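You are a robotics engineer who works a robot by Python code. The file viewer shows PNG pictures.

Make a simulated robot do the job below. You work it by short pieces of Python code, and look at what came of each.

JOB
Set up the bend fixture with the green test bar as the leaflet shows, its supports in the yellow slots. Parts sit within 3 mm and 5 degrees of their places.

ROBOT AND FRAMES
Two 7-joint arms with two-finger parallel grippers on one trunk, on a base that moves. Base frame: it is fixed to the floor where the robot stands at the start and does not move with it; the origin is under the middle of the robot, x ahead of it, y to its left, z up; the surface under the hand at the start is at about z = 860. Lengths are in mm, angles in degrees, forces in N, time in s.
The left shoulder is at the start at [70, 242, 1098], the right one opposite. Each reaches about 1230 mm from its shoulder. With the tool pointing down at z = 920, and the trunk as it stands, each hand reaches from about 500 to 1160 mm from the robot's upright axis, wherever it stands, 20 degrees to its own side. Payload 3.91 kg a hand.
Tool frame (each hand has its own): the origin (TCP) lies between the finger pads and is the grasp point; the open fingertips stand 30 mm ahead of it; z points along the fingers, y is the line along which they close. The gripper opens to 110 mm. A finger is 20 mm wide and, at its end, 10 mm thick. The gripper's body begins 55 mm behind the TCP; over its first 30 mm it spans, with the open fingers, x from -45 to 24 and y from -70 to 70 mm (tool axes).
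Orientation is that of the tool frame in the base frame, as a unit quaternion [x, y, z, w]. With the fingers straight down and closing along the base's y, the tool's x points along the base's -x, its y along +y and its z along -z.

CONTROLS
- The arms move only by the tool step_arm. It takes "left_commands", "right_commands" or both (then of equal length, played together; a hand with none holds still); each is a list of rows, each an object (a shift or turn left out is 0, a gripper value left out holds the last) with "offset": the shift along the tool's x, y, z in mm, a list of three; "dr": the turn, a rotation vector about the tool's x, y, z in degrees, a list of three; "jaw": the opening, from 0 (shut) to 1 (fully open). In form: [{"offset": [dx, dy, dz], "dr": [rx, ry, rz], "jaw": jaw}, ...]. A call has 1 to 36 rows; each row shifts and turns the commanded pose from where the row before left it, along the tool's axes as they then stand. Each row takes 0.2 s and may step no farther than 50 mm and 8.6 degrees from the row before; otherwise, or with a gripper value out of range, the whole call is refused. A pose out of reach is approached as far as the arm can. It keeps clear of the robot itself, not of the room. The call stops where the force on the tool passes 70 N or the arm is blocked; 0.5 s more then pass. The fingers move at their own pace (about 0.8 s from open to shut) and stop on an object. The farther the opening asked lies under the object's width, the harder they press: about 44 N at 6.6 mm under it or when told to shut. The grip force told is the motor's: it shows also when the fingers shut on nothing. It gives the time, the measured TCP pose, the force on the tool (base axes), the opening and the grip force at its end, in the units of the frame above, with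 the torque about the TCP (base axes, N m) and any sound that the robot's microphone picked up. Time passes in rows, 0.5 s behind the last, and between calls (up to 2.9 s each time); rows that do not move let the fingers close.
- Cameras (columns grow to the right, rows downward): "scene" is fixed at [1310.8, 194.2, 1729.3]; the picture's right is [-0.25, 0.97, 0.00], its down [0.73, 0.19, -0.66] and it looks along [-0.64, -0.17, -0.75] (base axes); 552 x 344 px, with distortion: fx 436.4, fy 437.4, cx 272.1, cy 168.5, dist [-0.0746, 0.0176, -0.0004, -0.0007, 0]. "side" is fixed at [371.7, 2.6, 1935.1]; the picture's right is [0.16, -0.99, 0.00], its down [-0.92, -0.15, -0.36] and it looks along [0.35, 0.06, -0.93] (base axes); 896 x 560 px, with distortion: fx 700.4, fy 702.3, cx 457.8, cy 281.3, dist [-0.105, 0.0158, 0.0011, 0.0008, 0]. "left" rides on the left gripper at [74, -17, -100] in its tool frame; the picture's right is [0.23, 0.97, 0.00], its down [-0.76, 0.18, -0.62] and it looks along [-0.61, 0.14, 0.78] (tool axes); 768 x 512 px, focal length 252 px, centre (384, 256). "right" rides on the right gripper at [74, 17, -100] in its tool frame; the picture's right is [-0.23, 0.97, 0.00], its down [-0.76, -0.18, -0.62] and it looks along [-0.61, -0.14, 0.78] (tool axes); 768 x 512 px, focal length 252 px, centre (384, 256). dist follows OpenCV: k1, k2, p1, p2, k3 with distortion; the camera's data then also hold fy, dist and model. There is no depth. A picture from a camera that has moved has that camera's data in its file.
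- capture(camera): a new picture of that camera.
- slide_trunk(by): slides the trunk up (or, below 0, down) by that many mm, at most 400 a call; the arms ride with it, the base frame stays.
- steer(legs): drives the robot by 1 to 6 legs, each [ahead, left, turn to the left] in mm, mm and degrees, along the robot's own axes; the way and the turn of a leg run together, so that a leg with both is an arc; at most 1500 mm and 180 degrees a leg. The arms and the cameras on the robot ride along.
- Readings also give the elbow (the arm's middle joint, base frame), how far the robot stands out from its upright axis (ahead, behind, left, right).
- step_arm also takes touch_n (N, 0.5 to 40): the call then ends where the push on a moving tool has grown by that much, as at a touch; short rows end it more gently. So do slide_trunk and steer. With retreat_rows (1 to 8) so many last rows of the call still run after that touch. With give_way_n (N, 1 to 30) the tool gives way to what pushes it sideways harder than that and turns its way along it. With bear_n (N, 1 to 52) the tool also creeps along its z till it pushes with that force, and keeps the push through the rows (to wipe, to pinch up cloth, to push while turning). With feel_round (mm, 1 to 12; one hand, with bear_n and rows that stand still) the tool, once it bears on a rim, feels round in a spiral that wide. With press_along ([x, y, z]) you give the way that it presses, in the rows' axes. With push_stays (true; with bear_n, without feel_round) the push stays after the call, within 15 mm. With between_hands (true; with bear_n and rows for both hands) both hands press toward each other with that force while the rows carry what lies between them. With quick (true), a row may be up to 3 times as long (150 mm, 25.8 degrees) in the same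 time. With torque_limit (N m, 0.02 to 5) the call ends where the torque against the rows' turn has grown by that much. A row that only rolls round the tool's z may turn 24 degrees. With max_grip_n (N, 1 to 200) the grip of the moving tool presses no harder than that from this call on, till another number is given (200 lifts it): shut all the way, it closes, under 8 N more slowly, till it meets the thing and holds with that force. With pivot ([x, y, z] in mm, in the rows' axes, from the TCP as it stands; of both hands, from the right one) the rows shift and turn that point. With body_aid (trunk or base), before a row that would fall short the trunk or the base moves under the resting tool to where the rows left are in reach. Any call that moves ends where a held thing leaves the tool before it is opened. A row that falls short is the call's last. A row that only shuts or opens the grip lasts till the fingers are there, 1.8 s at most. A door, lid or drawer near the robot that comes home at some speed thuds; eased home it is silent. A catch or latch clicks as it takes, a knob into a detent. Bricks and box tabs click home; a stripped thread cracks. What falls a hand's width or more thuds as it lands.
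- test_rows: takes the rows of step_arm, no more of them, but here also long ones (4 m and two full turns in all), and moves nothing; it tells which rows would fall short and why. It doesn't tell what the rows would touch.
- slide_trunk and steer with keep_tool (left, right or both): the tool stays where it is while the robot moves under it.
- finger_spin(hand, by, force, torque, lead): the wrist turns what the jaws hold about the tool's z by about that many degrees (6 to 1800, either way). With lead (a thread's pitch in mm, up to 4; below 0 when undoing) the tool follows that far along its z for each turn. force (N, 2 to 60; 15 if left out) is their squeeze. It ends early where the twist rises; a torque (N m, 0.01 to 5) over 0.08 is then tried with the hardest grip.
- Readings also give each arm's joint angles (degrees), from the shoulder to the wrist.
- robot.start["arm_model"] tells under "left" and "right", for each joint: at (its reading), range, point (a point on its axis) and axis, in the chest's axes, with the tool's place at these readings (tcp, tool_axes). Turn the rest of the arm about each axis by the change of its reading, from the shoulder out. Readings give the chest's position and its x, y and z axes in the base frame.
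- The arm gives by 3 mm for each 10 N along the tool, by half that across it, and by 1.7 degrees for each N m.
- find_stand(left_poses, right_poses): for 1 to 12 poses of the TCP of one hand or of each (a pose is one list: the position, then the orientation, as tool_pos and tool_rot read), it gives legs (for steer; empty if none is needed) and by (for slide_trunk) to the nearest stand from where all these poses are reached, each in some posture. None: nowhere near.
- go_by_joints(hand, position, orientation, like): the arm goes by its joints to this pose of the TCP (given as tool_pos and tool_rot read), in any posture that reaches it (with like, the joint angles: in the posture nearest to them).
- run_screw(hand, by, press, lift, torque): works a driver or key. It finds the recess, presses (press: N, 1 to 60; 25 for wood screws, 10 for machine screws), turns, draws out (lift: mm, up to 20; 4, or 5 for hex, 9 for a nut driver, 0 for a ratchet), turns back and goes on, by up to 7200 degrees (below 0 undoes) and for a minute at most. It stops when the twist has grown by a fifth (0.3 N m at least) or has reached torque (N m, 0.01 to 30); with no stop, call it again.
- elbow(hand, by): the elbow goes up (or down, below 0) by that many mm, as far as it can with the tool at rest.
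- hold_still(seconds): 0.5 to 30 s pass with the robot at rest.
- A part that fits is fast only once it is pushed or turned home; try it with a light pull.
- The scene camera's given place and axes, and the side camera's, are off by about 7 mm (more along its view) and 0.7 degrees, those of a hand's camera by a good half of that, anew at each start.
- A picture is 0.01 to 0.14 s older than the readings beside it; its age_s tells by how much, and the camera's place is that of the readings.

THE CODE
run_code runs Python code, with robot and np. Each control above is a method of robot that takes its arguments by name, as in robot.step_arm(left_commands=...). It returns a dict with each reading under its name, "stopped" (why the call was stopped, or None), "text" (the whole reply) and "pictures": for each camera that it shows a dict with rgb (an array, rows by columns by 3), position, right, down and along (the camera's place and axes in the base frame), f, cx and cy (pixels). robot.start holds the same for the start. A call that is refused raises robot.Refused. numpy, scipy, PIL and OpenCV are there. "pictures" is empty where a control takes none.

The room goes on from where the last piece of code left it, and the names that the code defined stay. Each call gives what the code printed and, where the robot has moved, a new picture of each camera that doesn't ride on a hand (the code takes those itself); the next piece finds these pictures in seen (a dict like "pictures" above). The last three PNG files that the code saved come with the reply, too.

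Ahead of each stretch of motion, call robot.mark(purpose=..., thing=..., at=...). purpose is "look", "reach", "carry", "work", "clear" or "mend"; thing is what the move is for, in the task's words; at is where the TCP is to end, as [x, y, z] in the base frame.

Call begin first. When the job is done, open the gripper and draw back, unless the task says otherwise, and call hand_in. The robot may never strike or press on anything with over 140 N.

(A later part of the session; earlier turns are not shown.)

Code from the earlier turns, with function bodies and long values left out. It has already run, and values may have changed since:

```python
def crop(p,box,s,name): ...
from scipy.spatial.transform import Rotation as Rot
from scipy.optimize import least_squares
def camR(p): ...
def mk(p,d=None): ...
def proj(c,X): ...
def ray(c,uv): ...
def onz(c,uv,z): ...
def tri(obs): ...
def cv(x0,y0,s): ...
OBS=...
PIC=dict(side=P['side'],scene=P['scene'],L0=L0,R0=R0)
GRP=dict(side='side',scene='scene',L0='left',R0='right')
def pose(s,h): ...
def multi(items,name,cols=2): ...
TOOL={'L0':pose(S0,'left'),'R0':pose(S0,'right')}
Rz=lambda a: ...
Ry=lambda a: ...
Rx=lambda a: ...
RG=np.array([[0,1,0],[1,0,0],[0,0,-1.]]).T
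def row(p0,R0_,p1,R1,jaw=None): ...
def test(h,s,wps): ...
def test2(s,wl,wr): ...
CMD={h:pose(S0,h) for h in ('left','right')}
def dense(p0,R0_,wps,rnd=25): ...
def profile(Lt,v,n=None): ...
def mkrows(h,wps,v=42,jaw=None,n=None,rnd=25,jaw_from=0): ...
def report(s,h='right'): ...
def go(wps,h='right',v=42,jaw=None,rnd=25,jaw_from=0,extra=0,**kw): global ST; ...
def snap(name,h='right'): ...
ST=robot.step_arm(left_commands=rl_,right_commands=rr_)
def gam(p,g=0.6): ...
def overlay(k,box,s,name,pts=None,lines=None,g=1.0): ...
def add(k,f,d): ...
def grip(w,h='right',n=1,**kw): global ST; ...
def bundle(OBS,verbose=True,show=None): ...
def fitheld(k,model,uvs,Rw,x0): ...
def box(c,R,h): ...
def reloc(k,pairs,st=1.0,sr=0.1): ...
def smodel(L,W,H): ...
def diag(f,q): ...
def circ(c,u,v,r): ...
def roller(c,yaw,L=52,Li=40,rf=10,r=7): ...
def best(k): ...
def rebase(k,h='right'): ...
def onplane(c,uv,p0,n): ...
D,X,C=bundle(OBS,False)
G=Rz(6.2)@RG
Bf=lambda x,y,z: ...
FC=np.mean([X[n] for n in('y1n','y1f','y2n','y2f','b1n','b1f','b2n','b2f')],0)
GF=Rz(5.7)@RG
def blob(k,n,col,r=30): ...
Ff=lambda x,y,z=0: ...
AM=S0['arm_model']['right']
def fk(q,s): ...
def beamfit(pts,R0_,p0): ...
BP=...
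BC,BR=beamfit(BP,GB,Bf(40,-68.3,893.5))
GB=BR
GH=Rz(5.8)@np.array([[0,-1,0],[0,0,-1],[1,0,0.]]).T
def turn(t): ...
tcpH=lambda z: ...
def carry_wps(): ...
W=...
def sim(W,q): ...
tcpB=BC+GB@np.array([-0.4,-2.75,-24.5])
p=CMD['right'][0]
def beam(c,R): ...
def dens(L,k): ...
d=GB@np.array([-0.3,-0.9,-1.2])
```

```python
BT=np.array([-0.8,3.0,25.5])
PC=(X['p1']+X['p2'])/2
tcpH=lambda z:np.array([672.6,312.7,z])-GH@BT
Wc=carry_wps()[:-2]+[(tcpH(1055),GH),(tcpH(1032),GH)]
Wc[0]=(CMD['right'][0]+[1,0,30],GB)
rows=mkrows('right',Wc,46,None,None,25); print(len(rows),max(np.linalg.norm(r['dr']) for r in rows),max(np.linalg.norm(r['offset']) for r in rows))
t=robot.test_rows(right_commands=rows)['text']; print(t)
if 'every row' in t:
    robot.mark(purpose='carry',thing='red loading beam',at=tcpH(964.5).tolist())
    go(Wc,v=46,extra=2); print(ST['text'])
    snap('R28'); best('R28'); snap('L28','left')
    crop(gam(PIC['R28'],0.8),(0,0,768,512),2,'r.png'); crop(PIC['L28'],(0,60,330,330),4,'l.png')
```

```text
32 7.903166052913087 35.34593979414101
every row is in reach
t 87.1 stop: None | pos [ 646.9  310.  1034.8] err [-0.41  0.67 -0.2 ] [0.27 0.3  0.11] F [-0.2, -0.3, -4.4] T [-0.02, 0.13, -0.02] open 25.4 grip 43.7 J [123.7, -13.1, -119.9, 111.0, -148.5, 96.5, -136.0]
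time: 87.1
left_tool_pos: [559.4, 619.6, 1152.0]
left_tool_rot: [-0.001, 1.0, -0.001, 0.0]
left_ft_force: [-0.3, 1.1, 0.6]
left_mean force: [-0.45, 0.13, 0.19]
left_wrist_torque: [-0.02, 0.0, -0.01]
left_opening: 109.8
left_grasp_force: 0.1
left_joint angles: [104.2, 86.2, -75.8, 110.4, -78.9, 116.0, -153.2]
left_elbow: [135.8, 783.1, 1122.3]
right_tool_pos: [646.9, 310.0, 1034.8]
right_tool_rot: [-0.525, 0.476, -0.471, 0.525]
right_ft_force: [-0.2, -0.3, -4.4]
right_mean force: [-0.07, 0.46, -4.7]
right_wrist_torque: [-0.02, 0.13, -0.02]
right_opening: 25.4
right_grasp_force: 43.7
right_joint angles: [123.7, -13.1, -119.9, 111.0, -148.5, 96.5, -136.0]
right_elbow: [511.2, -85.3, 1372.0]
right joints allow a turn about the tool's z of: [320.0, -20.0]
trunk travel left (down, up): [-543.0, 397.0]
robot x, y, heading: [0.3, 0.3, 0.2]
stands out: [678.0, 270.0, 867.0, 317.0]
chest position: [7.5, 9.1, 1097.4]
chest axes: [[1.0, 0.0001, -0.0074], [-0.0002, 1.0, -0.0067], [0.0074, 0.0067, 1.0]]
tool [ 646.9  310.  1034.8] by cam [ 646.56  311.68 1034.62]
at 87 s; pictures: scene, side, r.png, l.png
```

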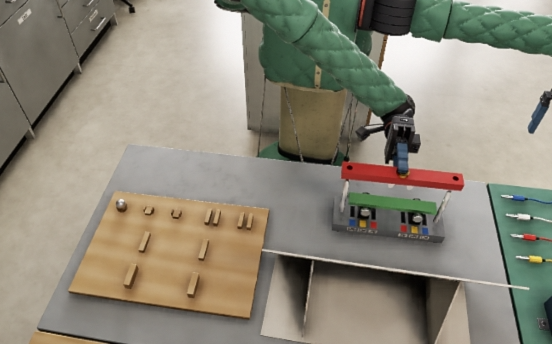

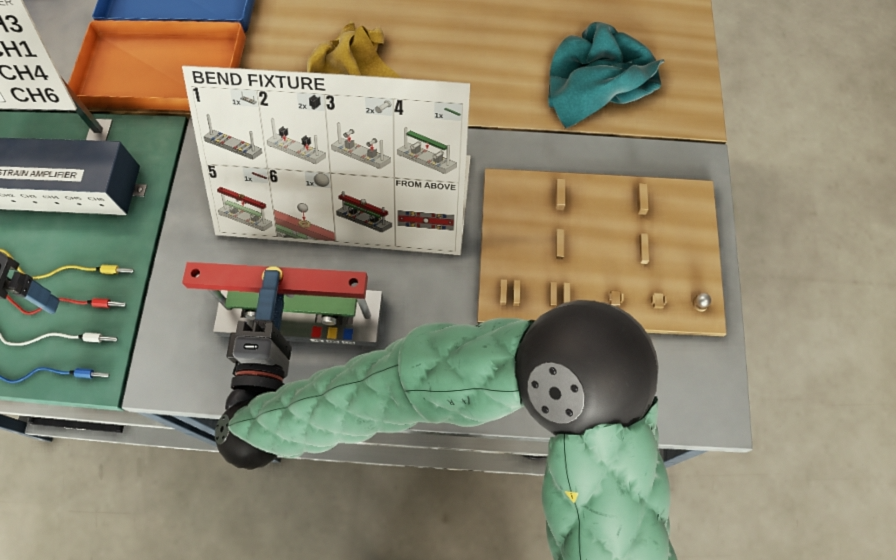

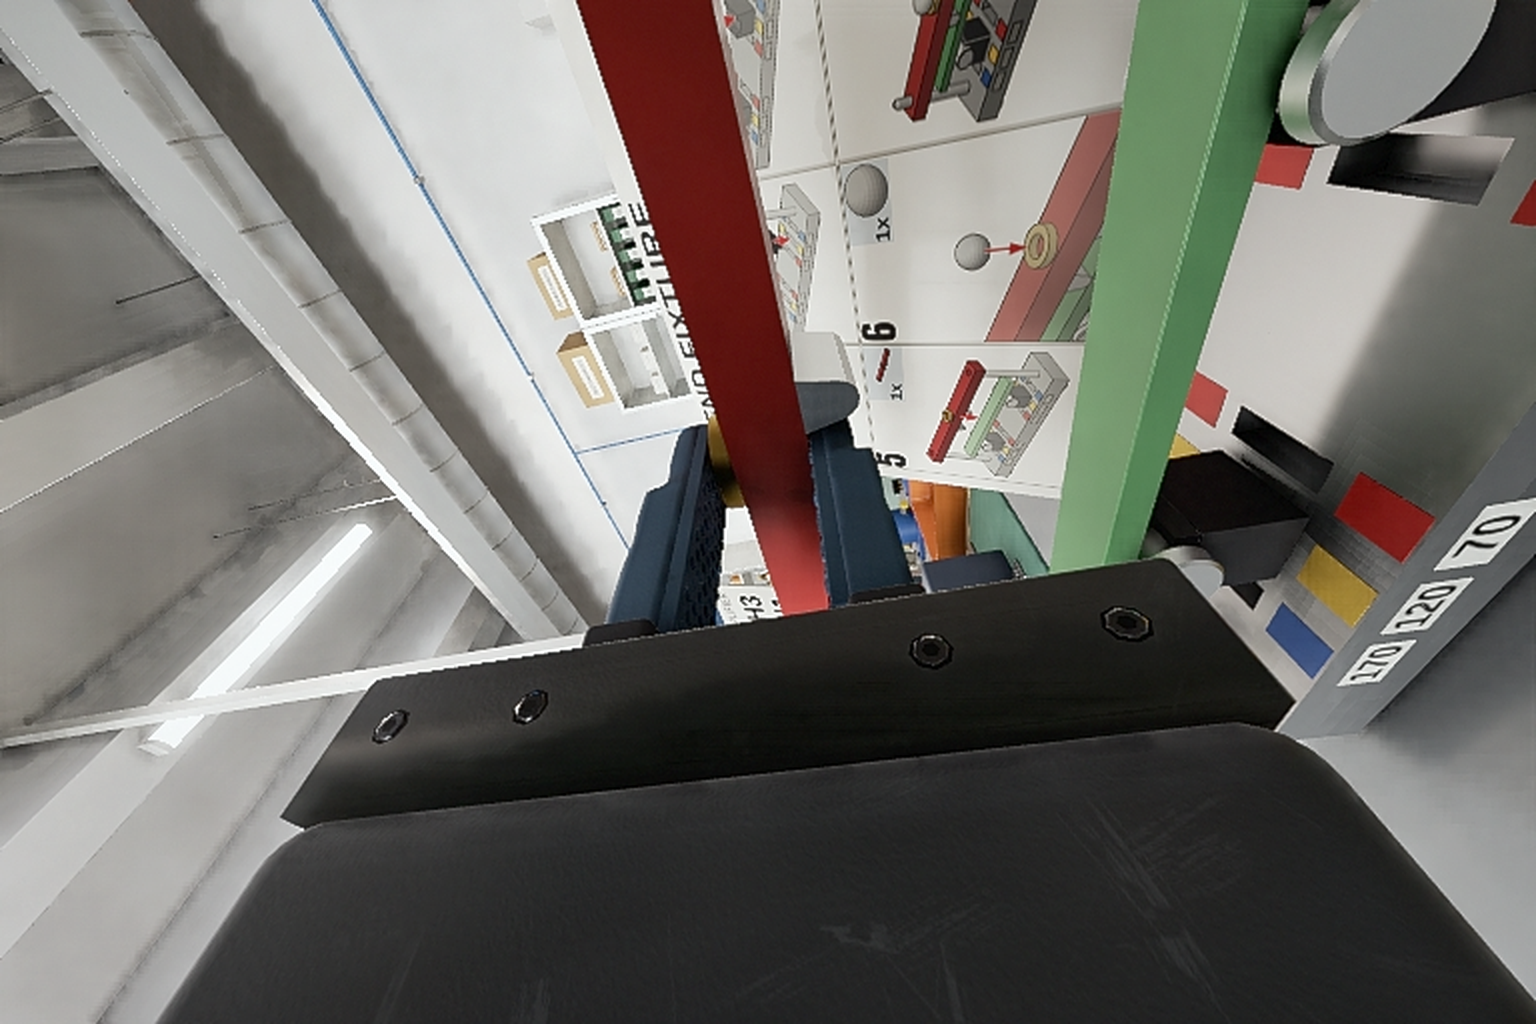

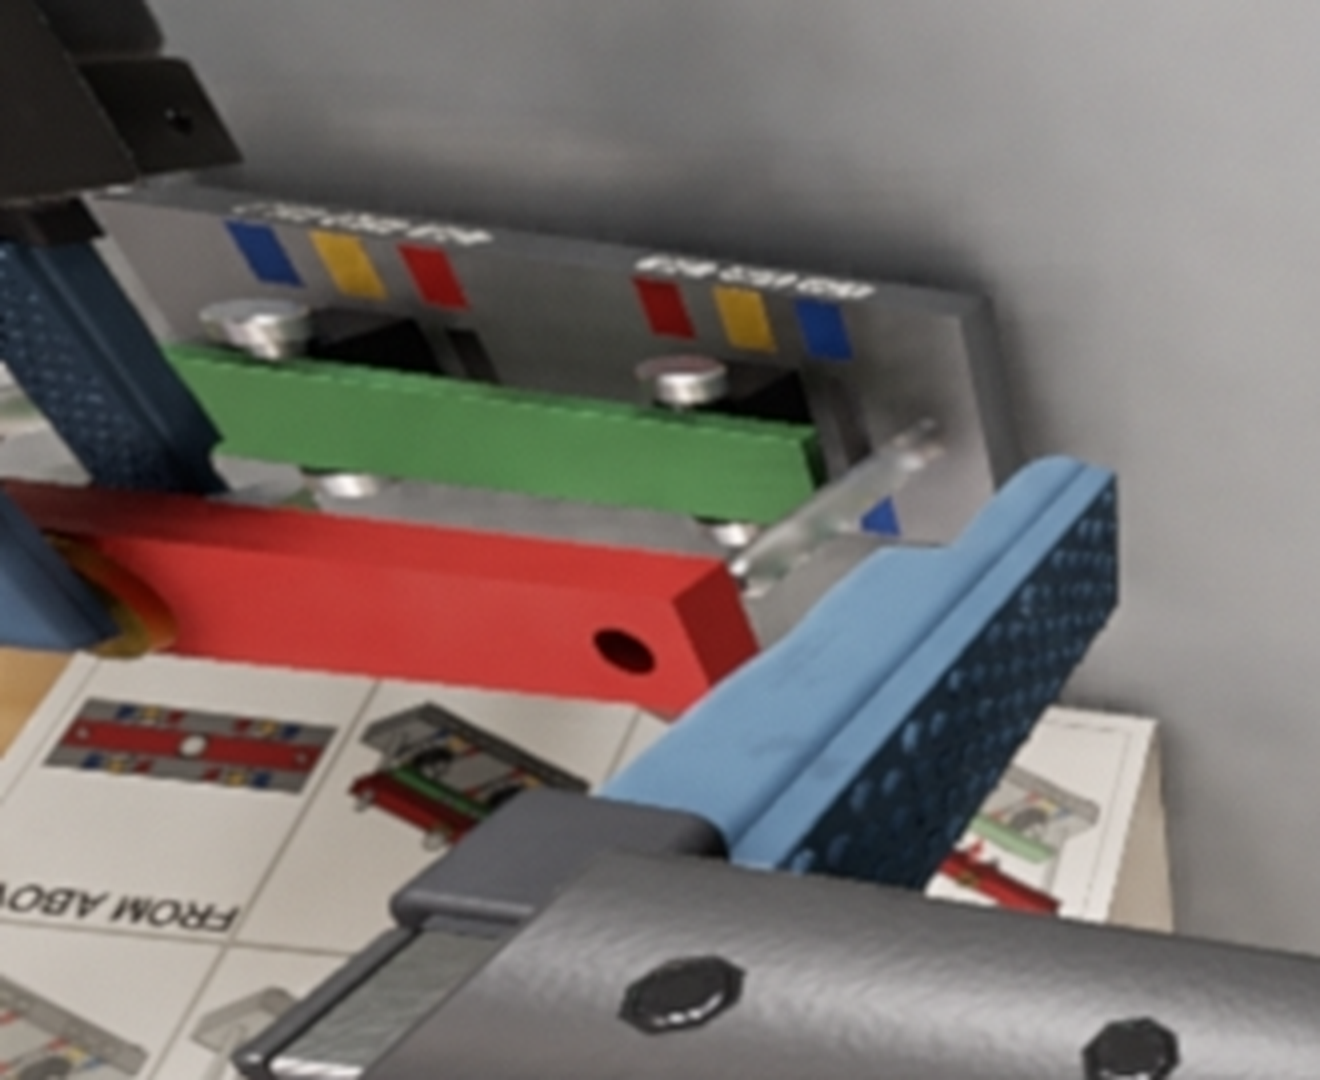

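```python
def avg(name,cam,n=4):
    ps=[robot.capture(camera=cam)['pictures'][cam] for i in range(n)]
    p=dict(ps[-1]); p['rgb']=np.round(np.mean([q['rgb'] for q in ps],0)).astype(np.uint8); PIC[name]=p; GRP[name]=cam; C[name]=mk(p,D[cam])
    if cam in('left','right'): TOOL[name]=pose(ST,cam)
avg('sd28','side'); avg('sc28','scene'); avg('L28','left')
def dark(k,uv,r):
    im=PIC[k]['rgb'][...,0].astype(float); uv=np.array(uv,float)
    for it in range(4):
        ys,xs=np.mgrid[int(uv[1])-r-2:int(uv[1])+r+3,int(uv[0])-r-2:int(uv[0])+r+3]
        d=np.hypot(xs+.5-uv[0],ys+.5-uv[1]); v=im[ys,xs]; bg=np.median(v[(d>r-1)&(d<r+1)])
        w=np.clip(bg*0.9-v,0,None)*(d<r); uv=np.array([((xs+.5)*w).sum(),((ys+.5)*w).sum()])/w.sum()
    return uv
def relocL(k): reloc(k,[(n,blob(k,n,n[0])) for n in('b1n','r1n','r2n','b2n')])
relocL('L28')
def holes(sdk,sck,lk,z):
    H1=np.r_[X['p1'][:2],z]; H2=np.r_[X['p2'][:2],z]
    o1=[(C[k],dark(k,proj(C[k],H1)[0],r)) for k,r in((sdk,7),(sck,5))]
    o2=[(C[k],dark(k,proj(C[k],H2)[0],r)) for k,r in((sdk,7),(sck,5),(lk,11))]
    r1,r2,r3=tri(o1),tri(o2),tri(o2[:2]); print([u for _,u in o1+o2]); print('h1',r1,r1[0]-X['p1']); print('h2',r2,r2[0]-X['p2']); print('h2 fixed cams',r3,r3[0]-X['p2']); return r1[0],r2[0]
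h1_,h2_=holes('sd28','sc28','L28',1042)
print(X['p1'],X['p2'],Ff(0,-111.8),Ff(0,111.8))
p,R=TOOL['R28']; bc=best('R28')+R@BT; BM=beam(bc,R); print(bc,bc+R@[111.8,-10,0],bc+R@[-111.8,-10,0])
overlay('sd28',(170,245,390,345),7,'a.png',[X['p2'],X['p1']],BM)
overlay('sc28',(330,145,480,235),10,'b.png',[X['p2'],X['p1']],BM)
multi([(gam(PIC['R27'],.7),(280,0,460,310),4),(gam(PIC['R28'],.6),(280,0,460,310),4)],'c.png')
```

```text
b1n [-0.76  0.56  0.  ] size [17.91 13.49]
r1n [-0.18  0.53 -0.  ] size [19.55 14.83]
r2n [-0.37  0.49  0.  ] size [18.05 14.42]
b2n [-0.42  0.18  0.  ] size [19.78 15.54]
reloc L28 [ 0.13 -0.1   0.18] [-0.01 -0.01 -0.02] res 0.24868630581403295
[array([353.16, 281.69]), array([349.8 , 167.65]), array([195.2, 273.1]), array([455.71, 178.49]), array([156.07, 222.74])]
h1 (array([ 682.55,  201.88, 1040.98]), np.float64(0.0019635878480244173)) [-1.32  0.42 40.66]
h2 (array([ 658.76,  424.25, 1040.67]), np.float64(0.2599739793973015)) [-2.42  0.4  40.32]
h2 fixed cams (array([ 658.82,  423.89, 1041.45]), np.float64(0.052801354749078655)) [-2.37  0.04 41.1 ]
[ 683.87  201.46 1000.32] [ 661.18  423.85 1000.35] [684.02 201.61 888.87] [661.42 424.06 888.87]
tool [ 646.9  310.  1034.8] by cam [ 646.56  311.68 1034.62]
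[ 672.    314.28 1031.59] [ 683.55  203.02 1041.  ] [ 660.55  425.43 1042.18]
at 87 s; pictures: a.png, b.png, c.png
```

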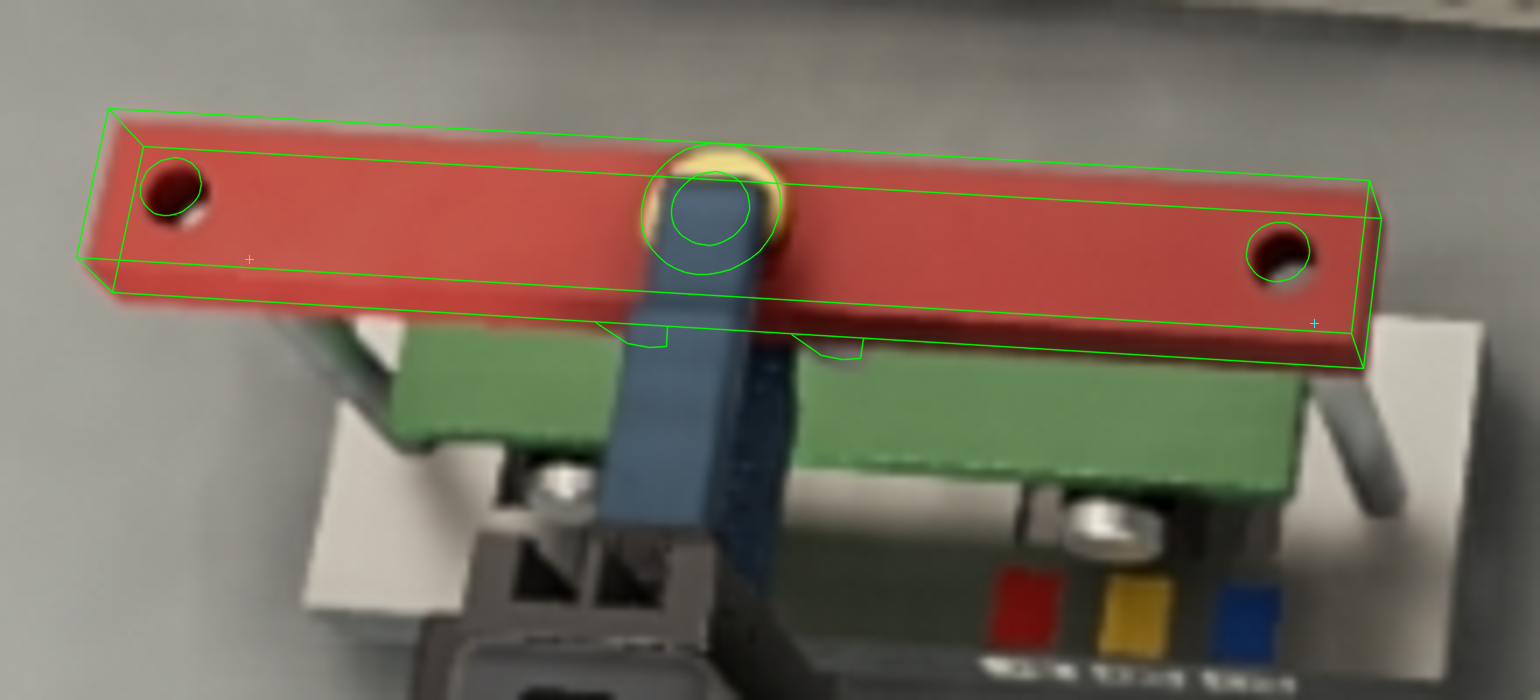

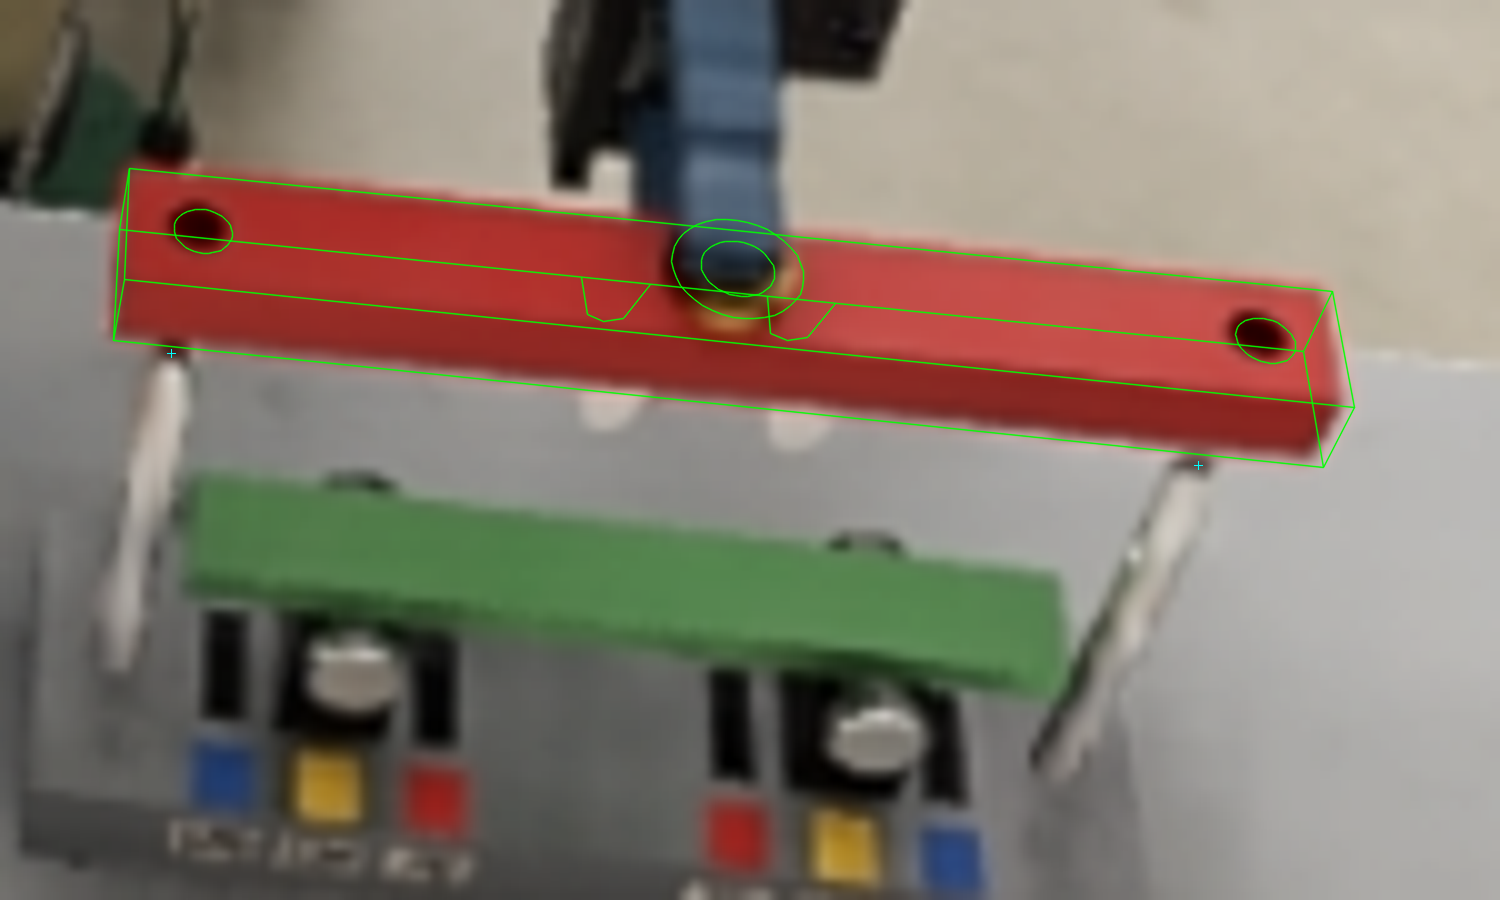

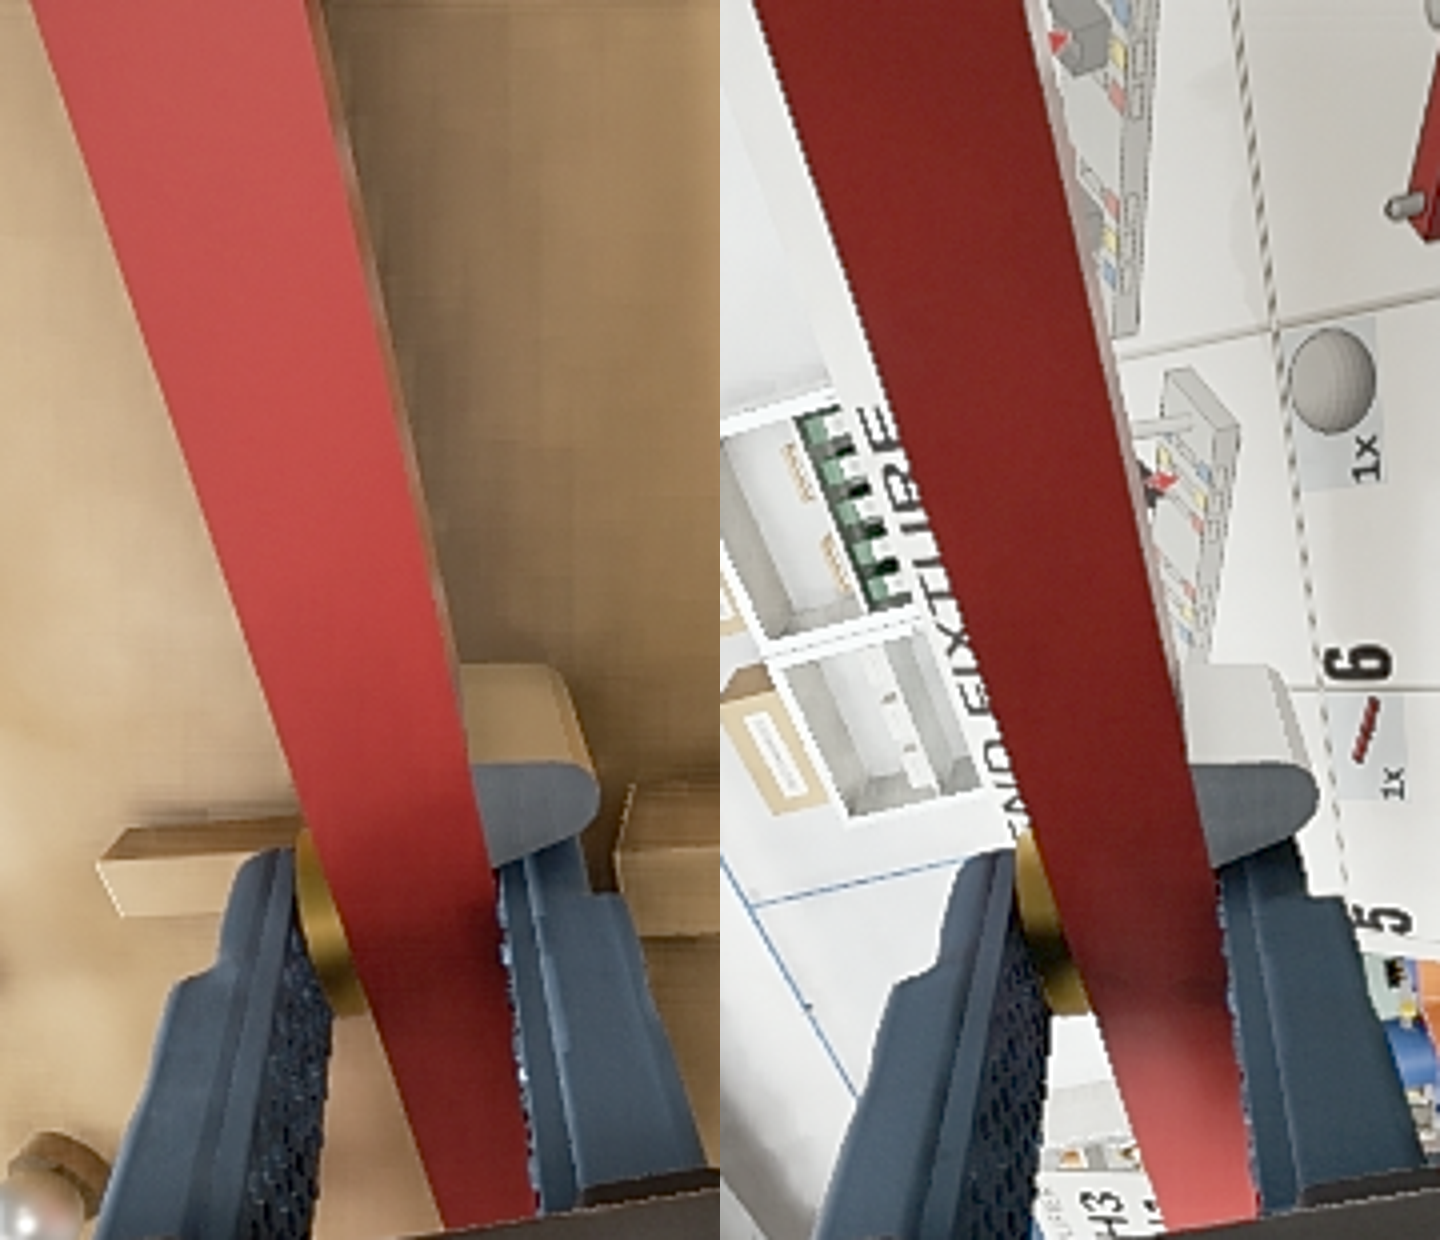

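```python
GH2=Rz(-0.22)@GH
p=CMD['right'][0]+[1.9,-0.2,-16.5]
go([(p,GH2)],v=6,extra=1)
avg('sd29','side'); avg('sc29','scene'); avg('L29','left'); snap('R29'); best('R29')
relocL('L29'); h1_,h2_=holes('sd29','sc29','L29',1024.5)
BM=beam(np.array([672.6,312.7,1014.5]),GH)
overlay('sd29',(170,245,390,345),7,'a.png',[X['p2'],X['p1']],BM)
overlay('sc29',(330,145,480,235),10,'b.png',[X['p2'],X['p1']],BM)
overlay('L29',(60,140,260,260),7,'c.png',[X['p2'],X['p1']],BM)
```

```text
t 88.6 stop: None | pos [ 646.9  310.6 1018.1] err [-2.31  1.47 -0.4 ] [ 0.34  0.02 -0.08] F [-0.2, 0.3, -4.4] T [0.0, 0.12, -0.01] open 25.4 grip 43.6 J [122.7, -14.1, -121.1, 110.4, -148.9, 97.3, -134.9]
tool [ 646.9  310.6 1018.1] by cam [ 648.06  311.31 1018.37]
b1n [-0.5   0.56 -0.  ] size [17.64 13.55]
r1n [ 0.06  0.44 -0.  ] size [19.36 15.29]
r2n [-0.39  0.59 -0.  ] size [18.21 14.41]
b2n [-0.22 -0.05 -0.  ] size [19.94 15.94]
reloc L29 [0.04 0.02 0.24] [-0.01 -0.02 -0.01] res 0.2676505413467112
[array([355.15, 285.46]), array([348.63, 172.85]), array([199.61, 275.58]), array([453.44, 184.31]), array([168.15, 216.58])]
h1 (array([ 683.21,  201.57, 1024.74]), np.float64(0.007898778208584645)) [-0.66  0.11 24.42]
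h2 (array([ 661.37,  424.35, 1024.61]), np.float64(0.23098202912433408)) [ 0.19  0.5  24.26]
h2 fixed cams (array([ 661.43,  424.02, 1025.33]), np.float64(0.032078542521105646)) [ 0.25  0.17 24.98]
at 89 s; pictures: scene, side, a.png, b.png, c.png
```

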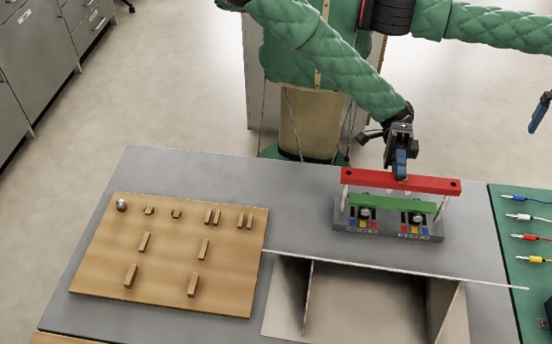

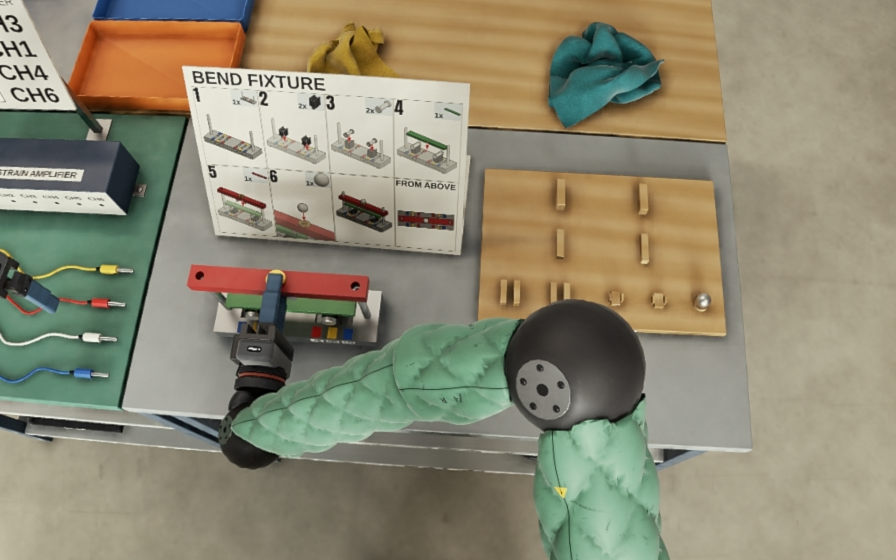

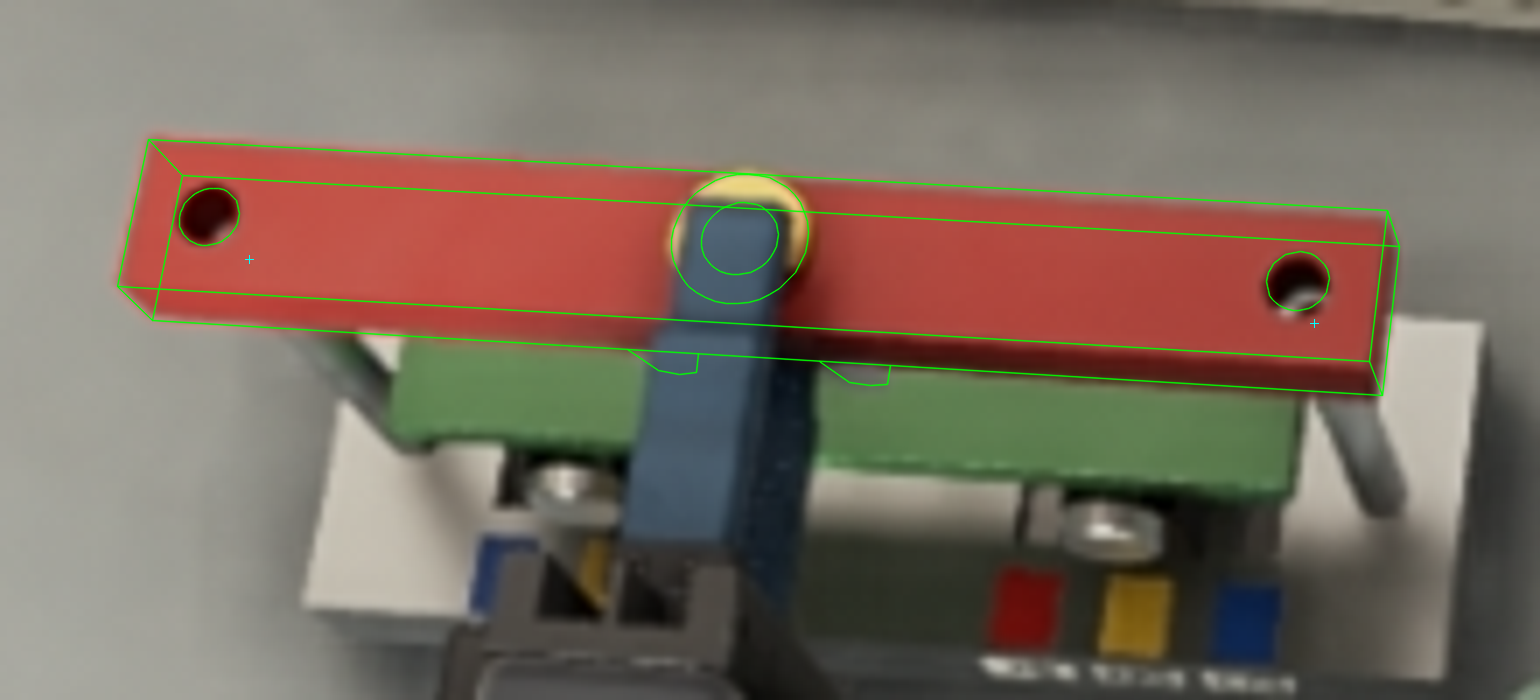

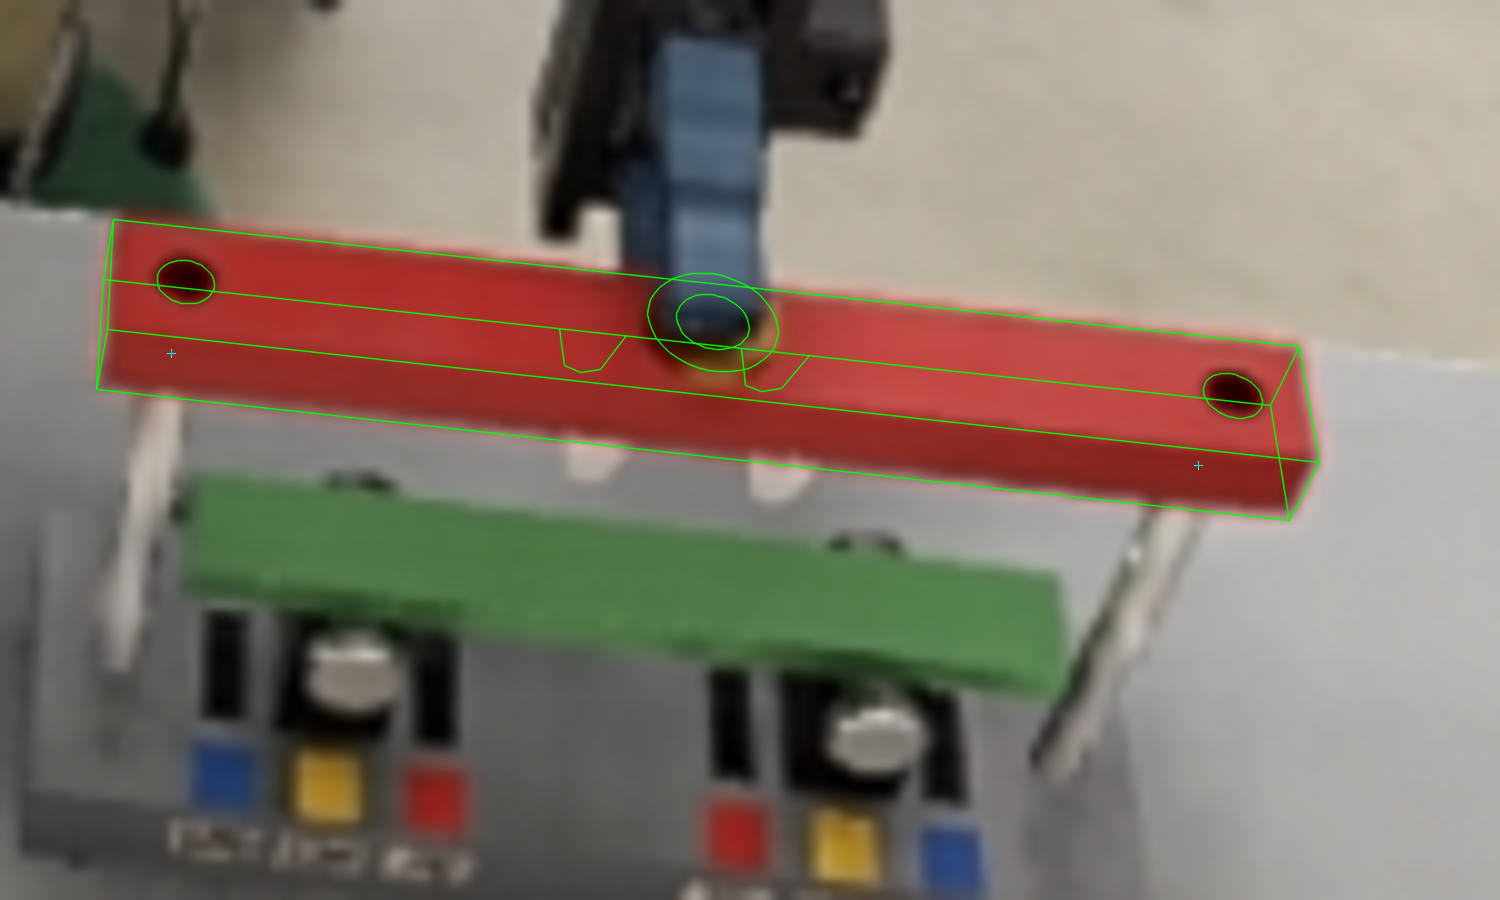

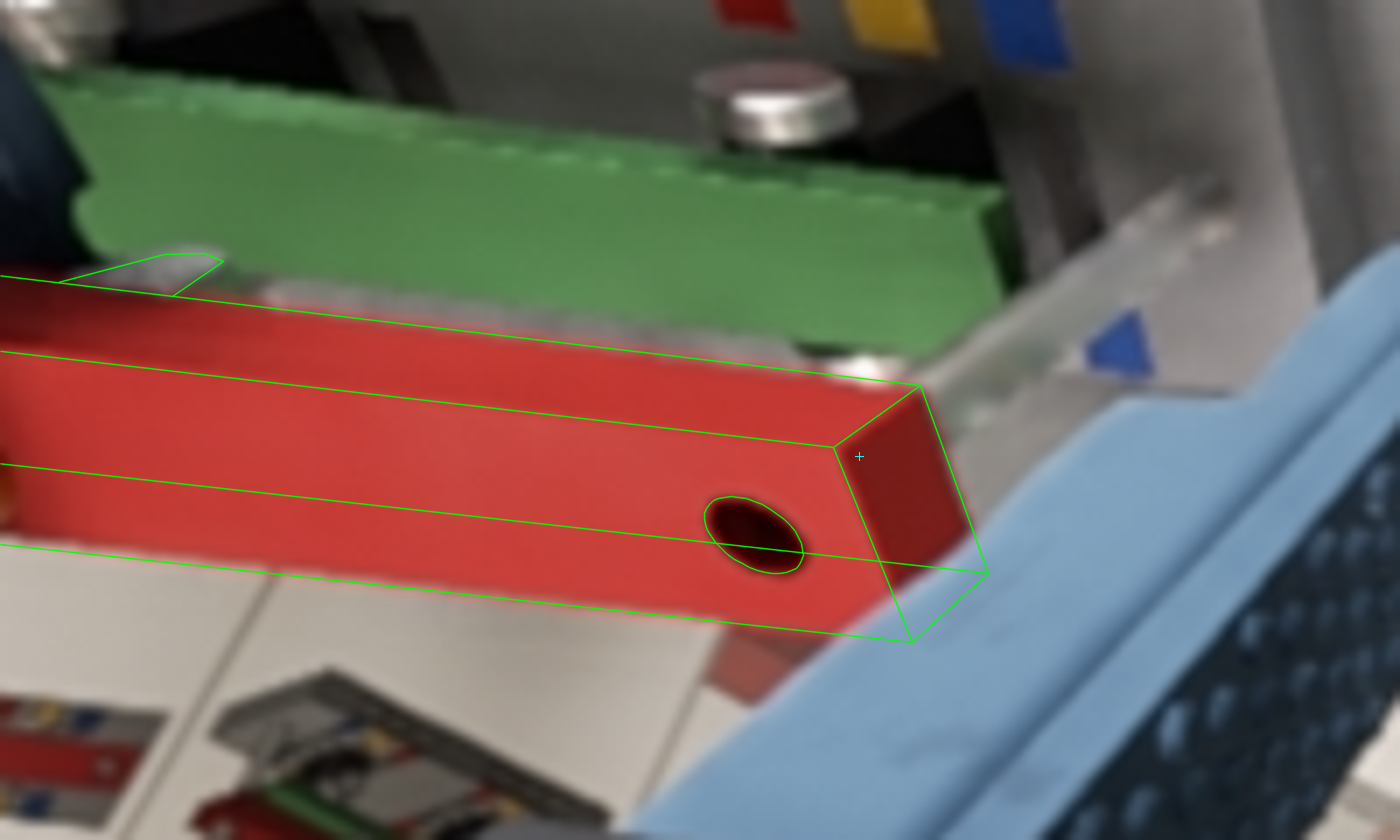

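```python
GH3=Rz(-0.1)@GH
p=CMD['right'][0]+[0.3,-0.2,0]; pB=p.copy()
go([(p+[0,0,-3],GH3),(p+[0,0,-53],GH3)],v=3.5,rnd=1,touch_n=6)
avg('sd30','side',2); avg('sc30','scene',2); avg('L30','left',2); snap('R30'); best('R30'); C['L30']=C['L29']
BM=beam(np.array([672.6,312.7,965]),GH)
overlay('sc30',(330,155,470,245),10,'b.png',[X['p2'],X['p1']],BM)
overlay('L30',(0,110,260,240),6,'c.png',[X['p2']],BM)
crop(gam(PIC['R30'],0.7),(250,0,600,330),4,'r.png')
```

```text
t 92.7 stop: stopped in row 18 (right hand): the force on the tool changed by as much as was asked; the commanded pose now lies on the row's line, as far along as the tool got | pos [650.1 309.7 968.9] err [0.59 0.77 3.4 ] [ 0.18 -0.16 -0.14] F [-2.1, 0.1, -1.1] T [-0.06, 0.08, -0.04] open 25.4 grip 44.5 J [119.4, -16.4, -124.6, 109.3, -150.9, 98.4, -132.2]
tool [650.1 309.7 968.9] by cam [648.92 310.56 969.32]
at 93 s; pictures: scene, side, b.png, c.png, r.png
```

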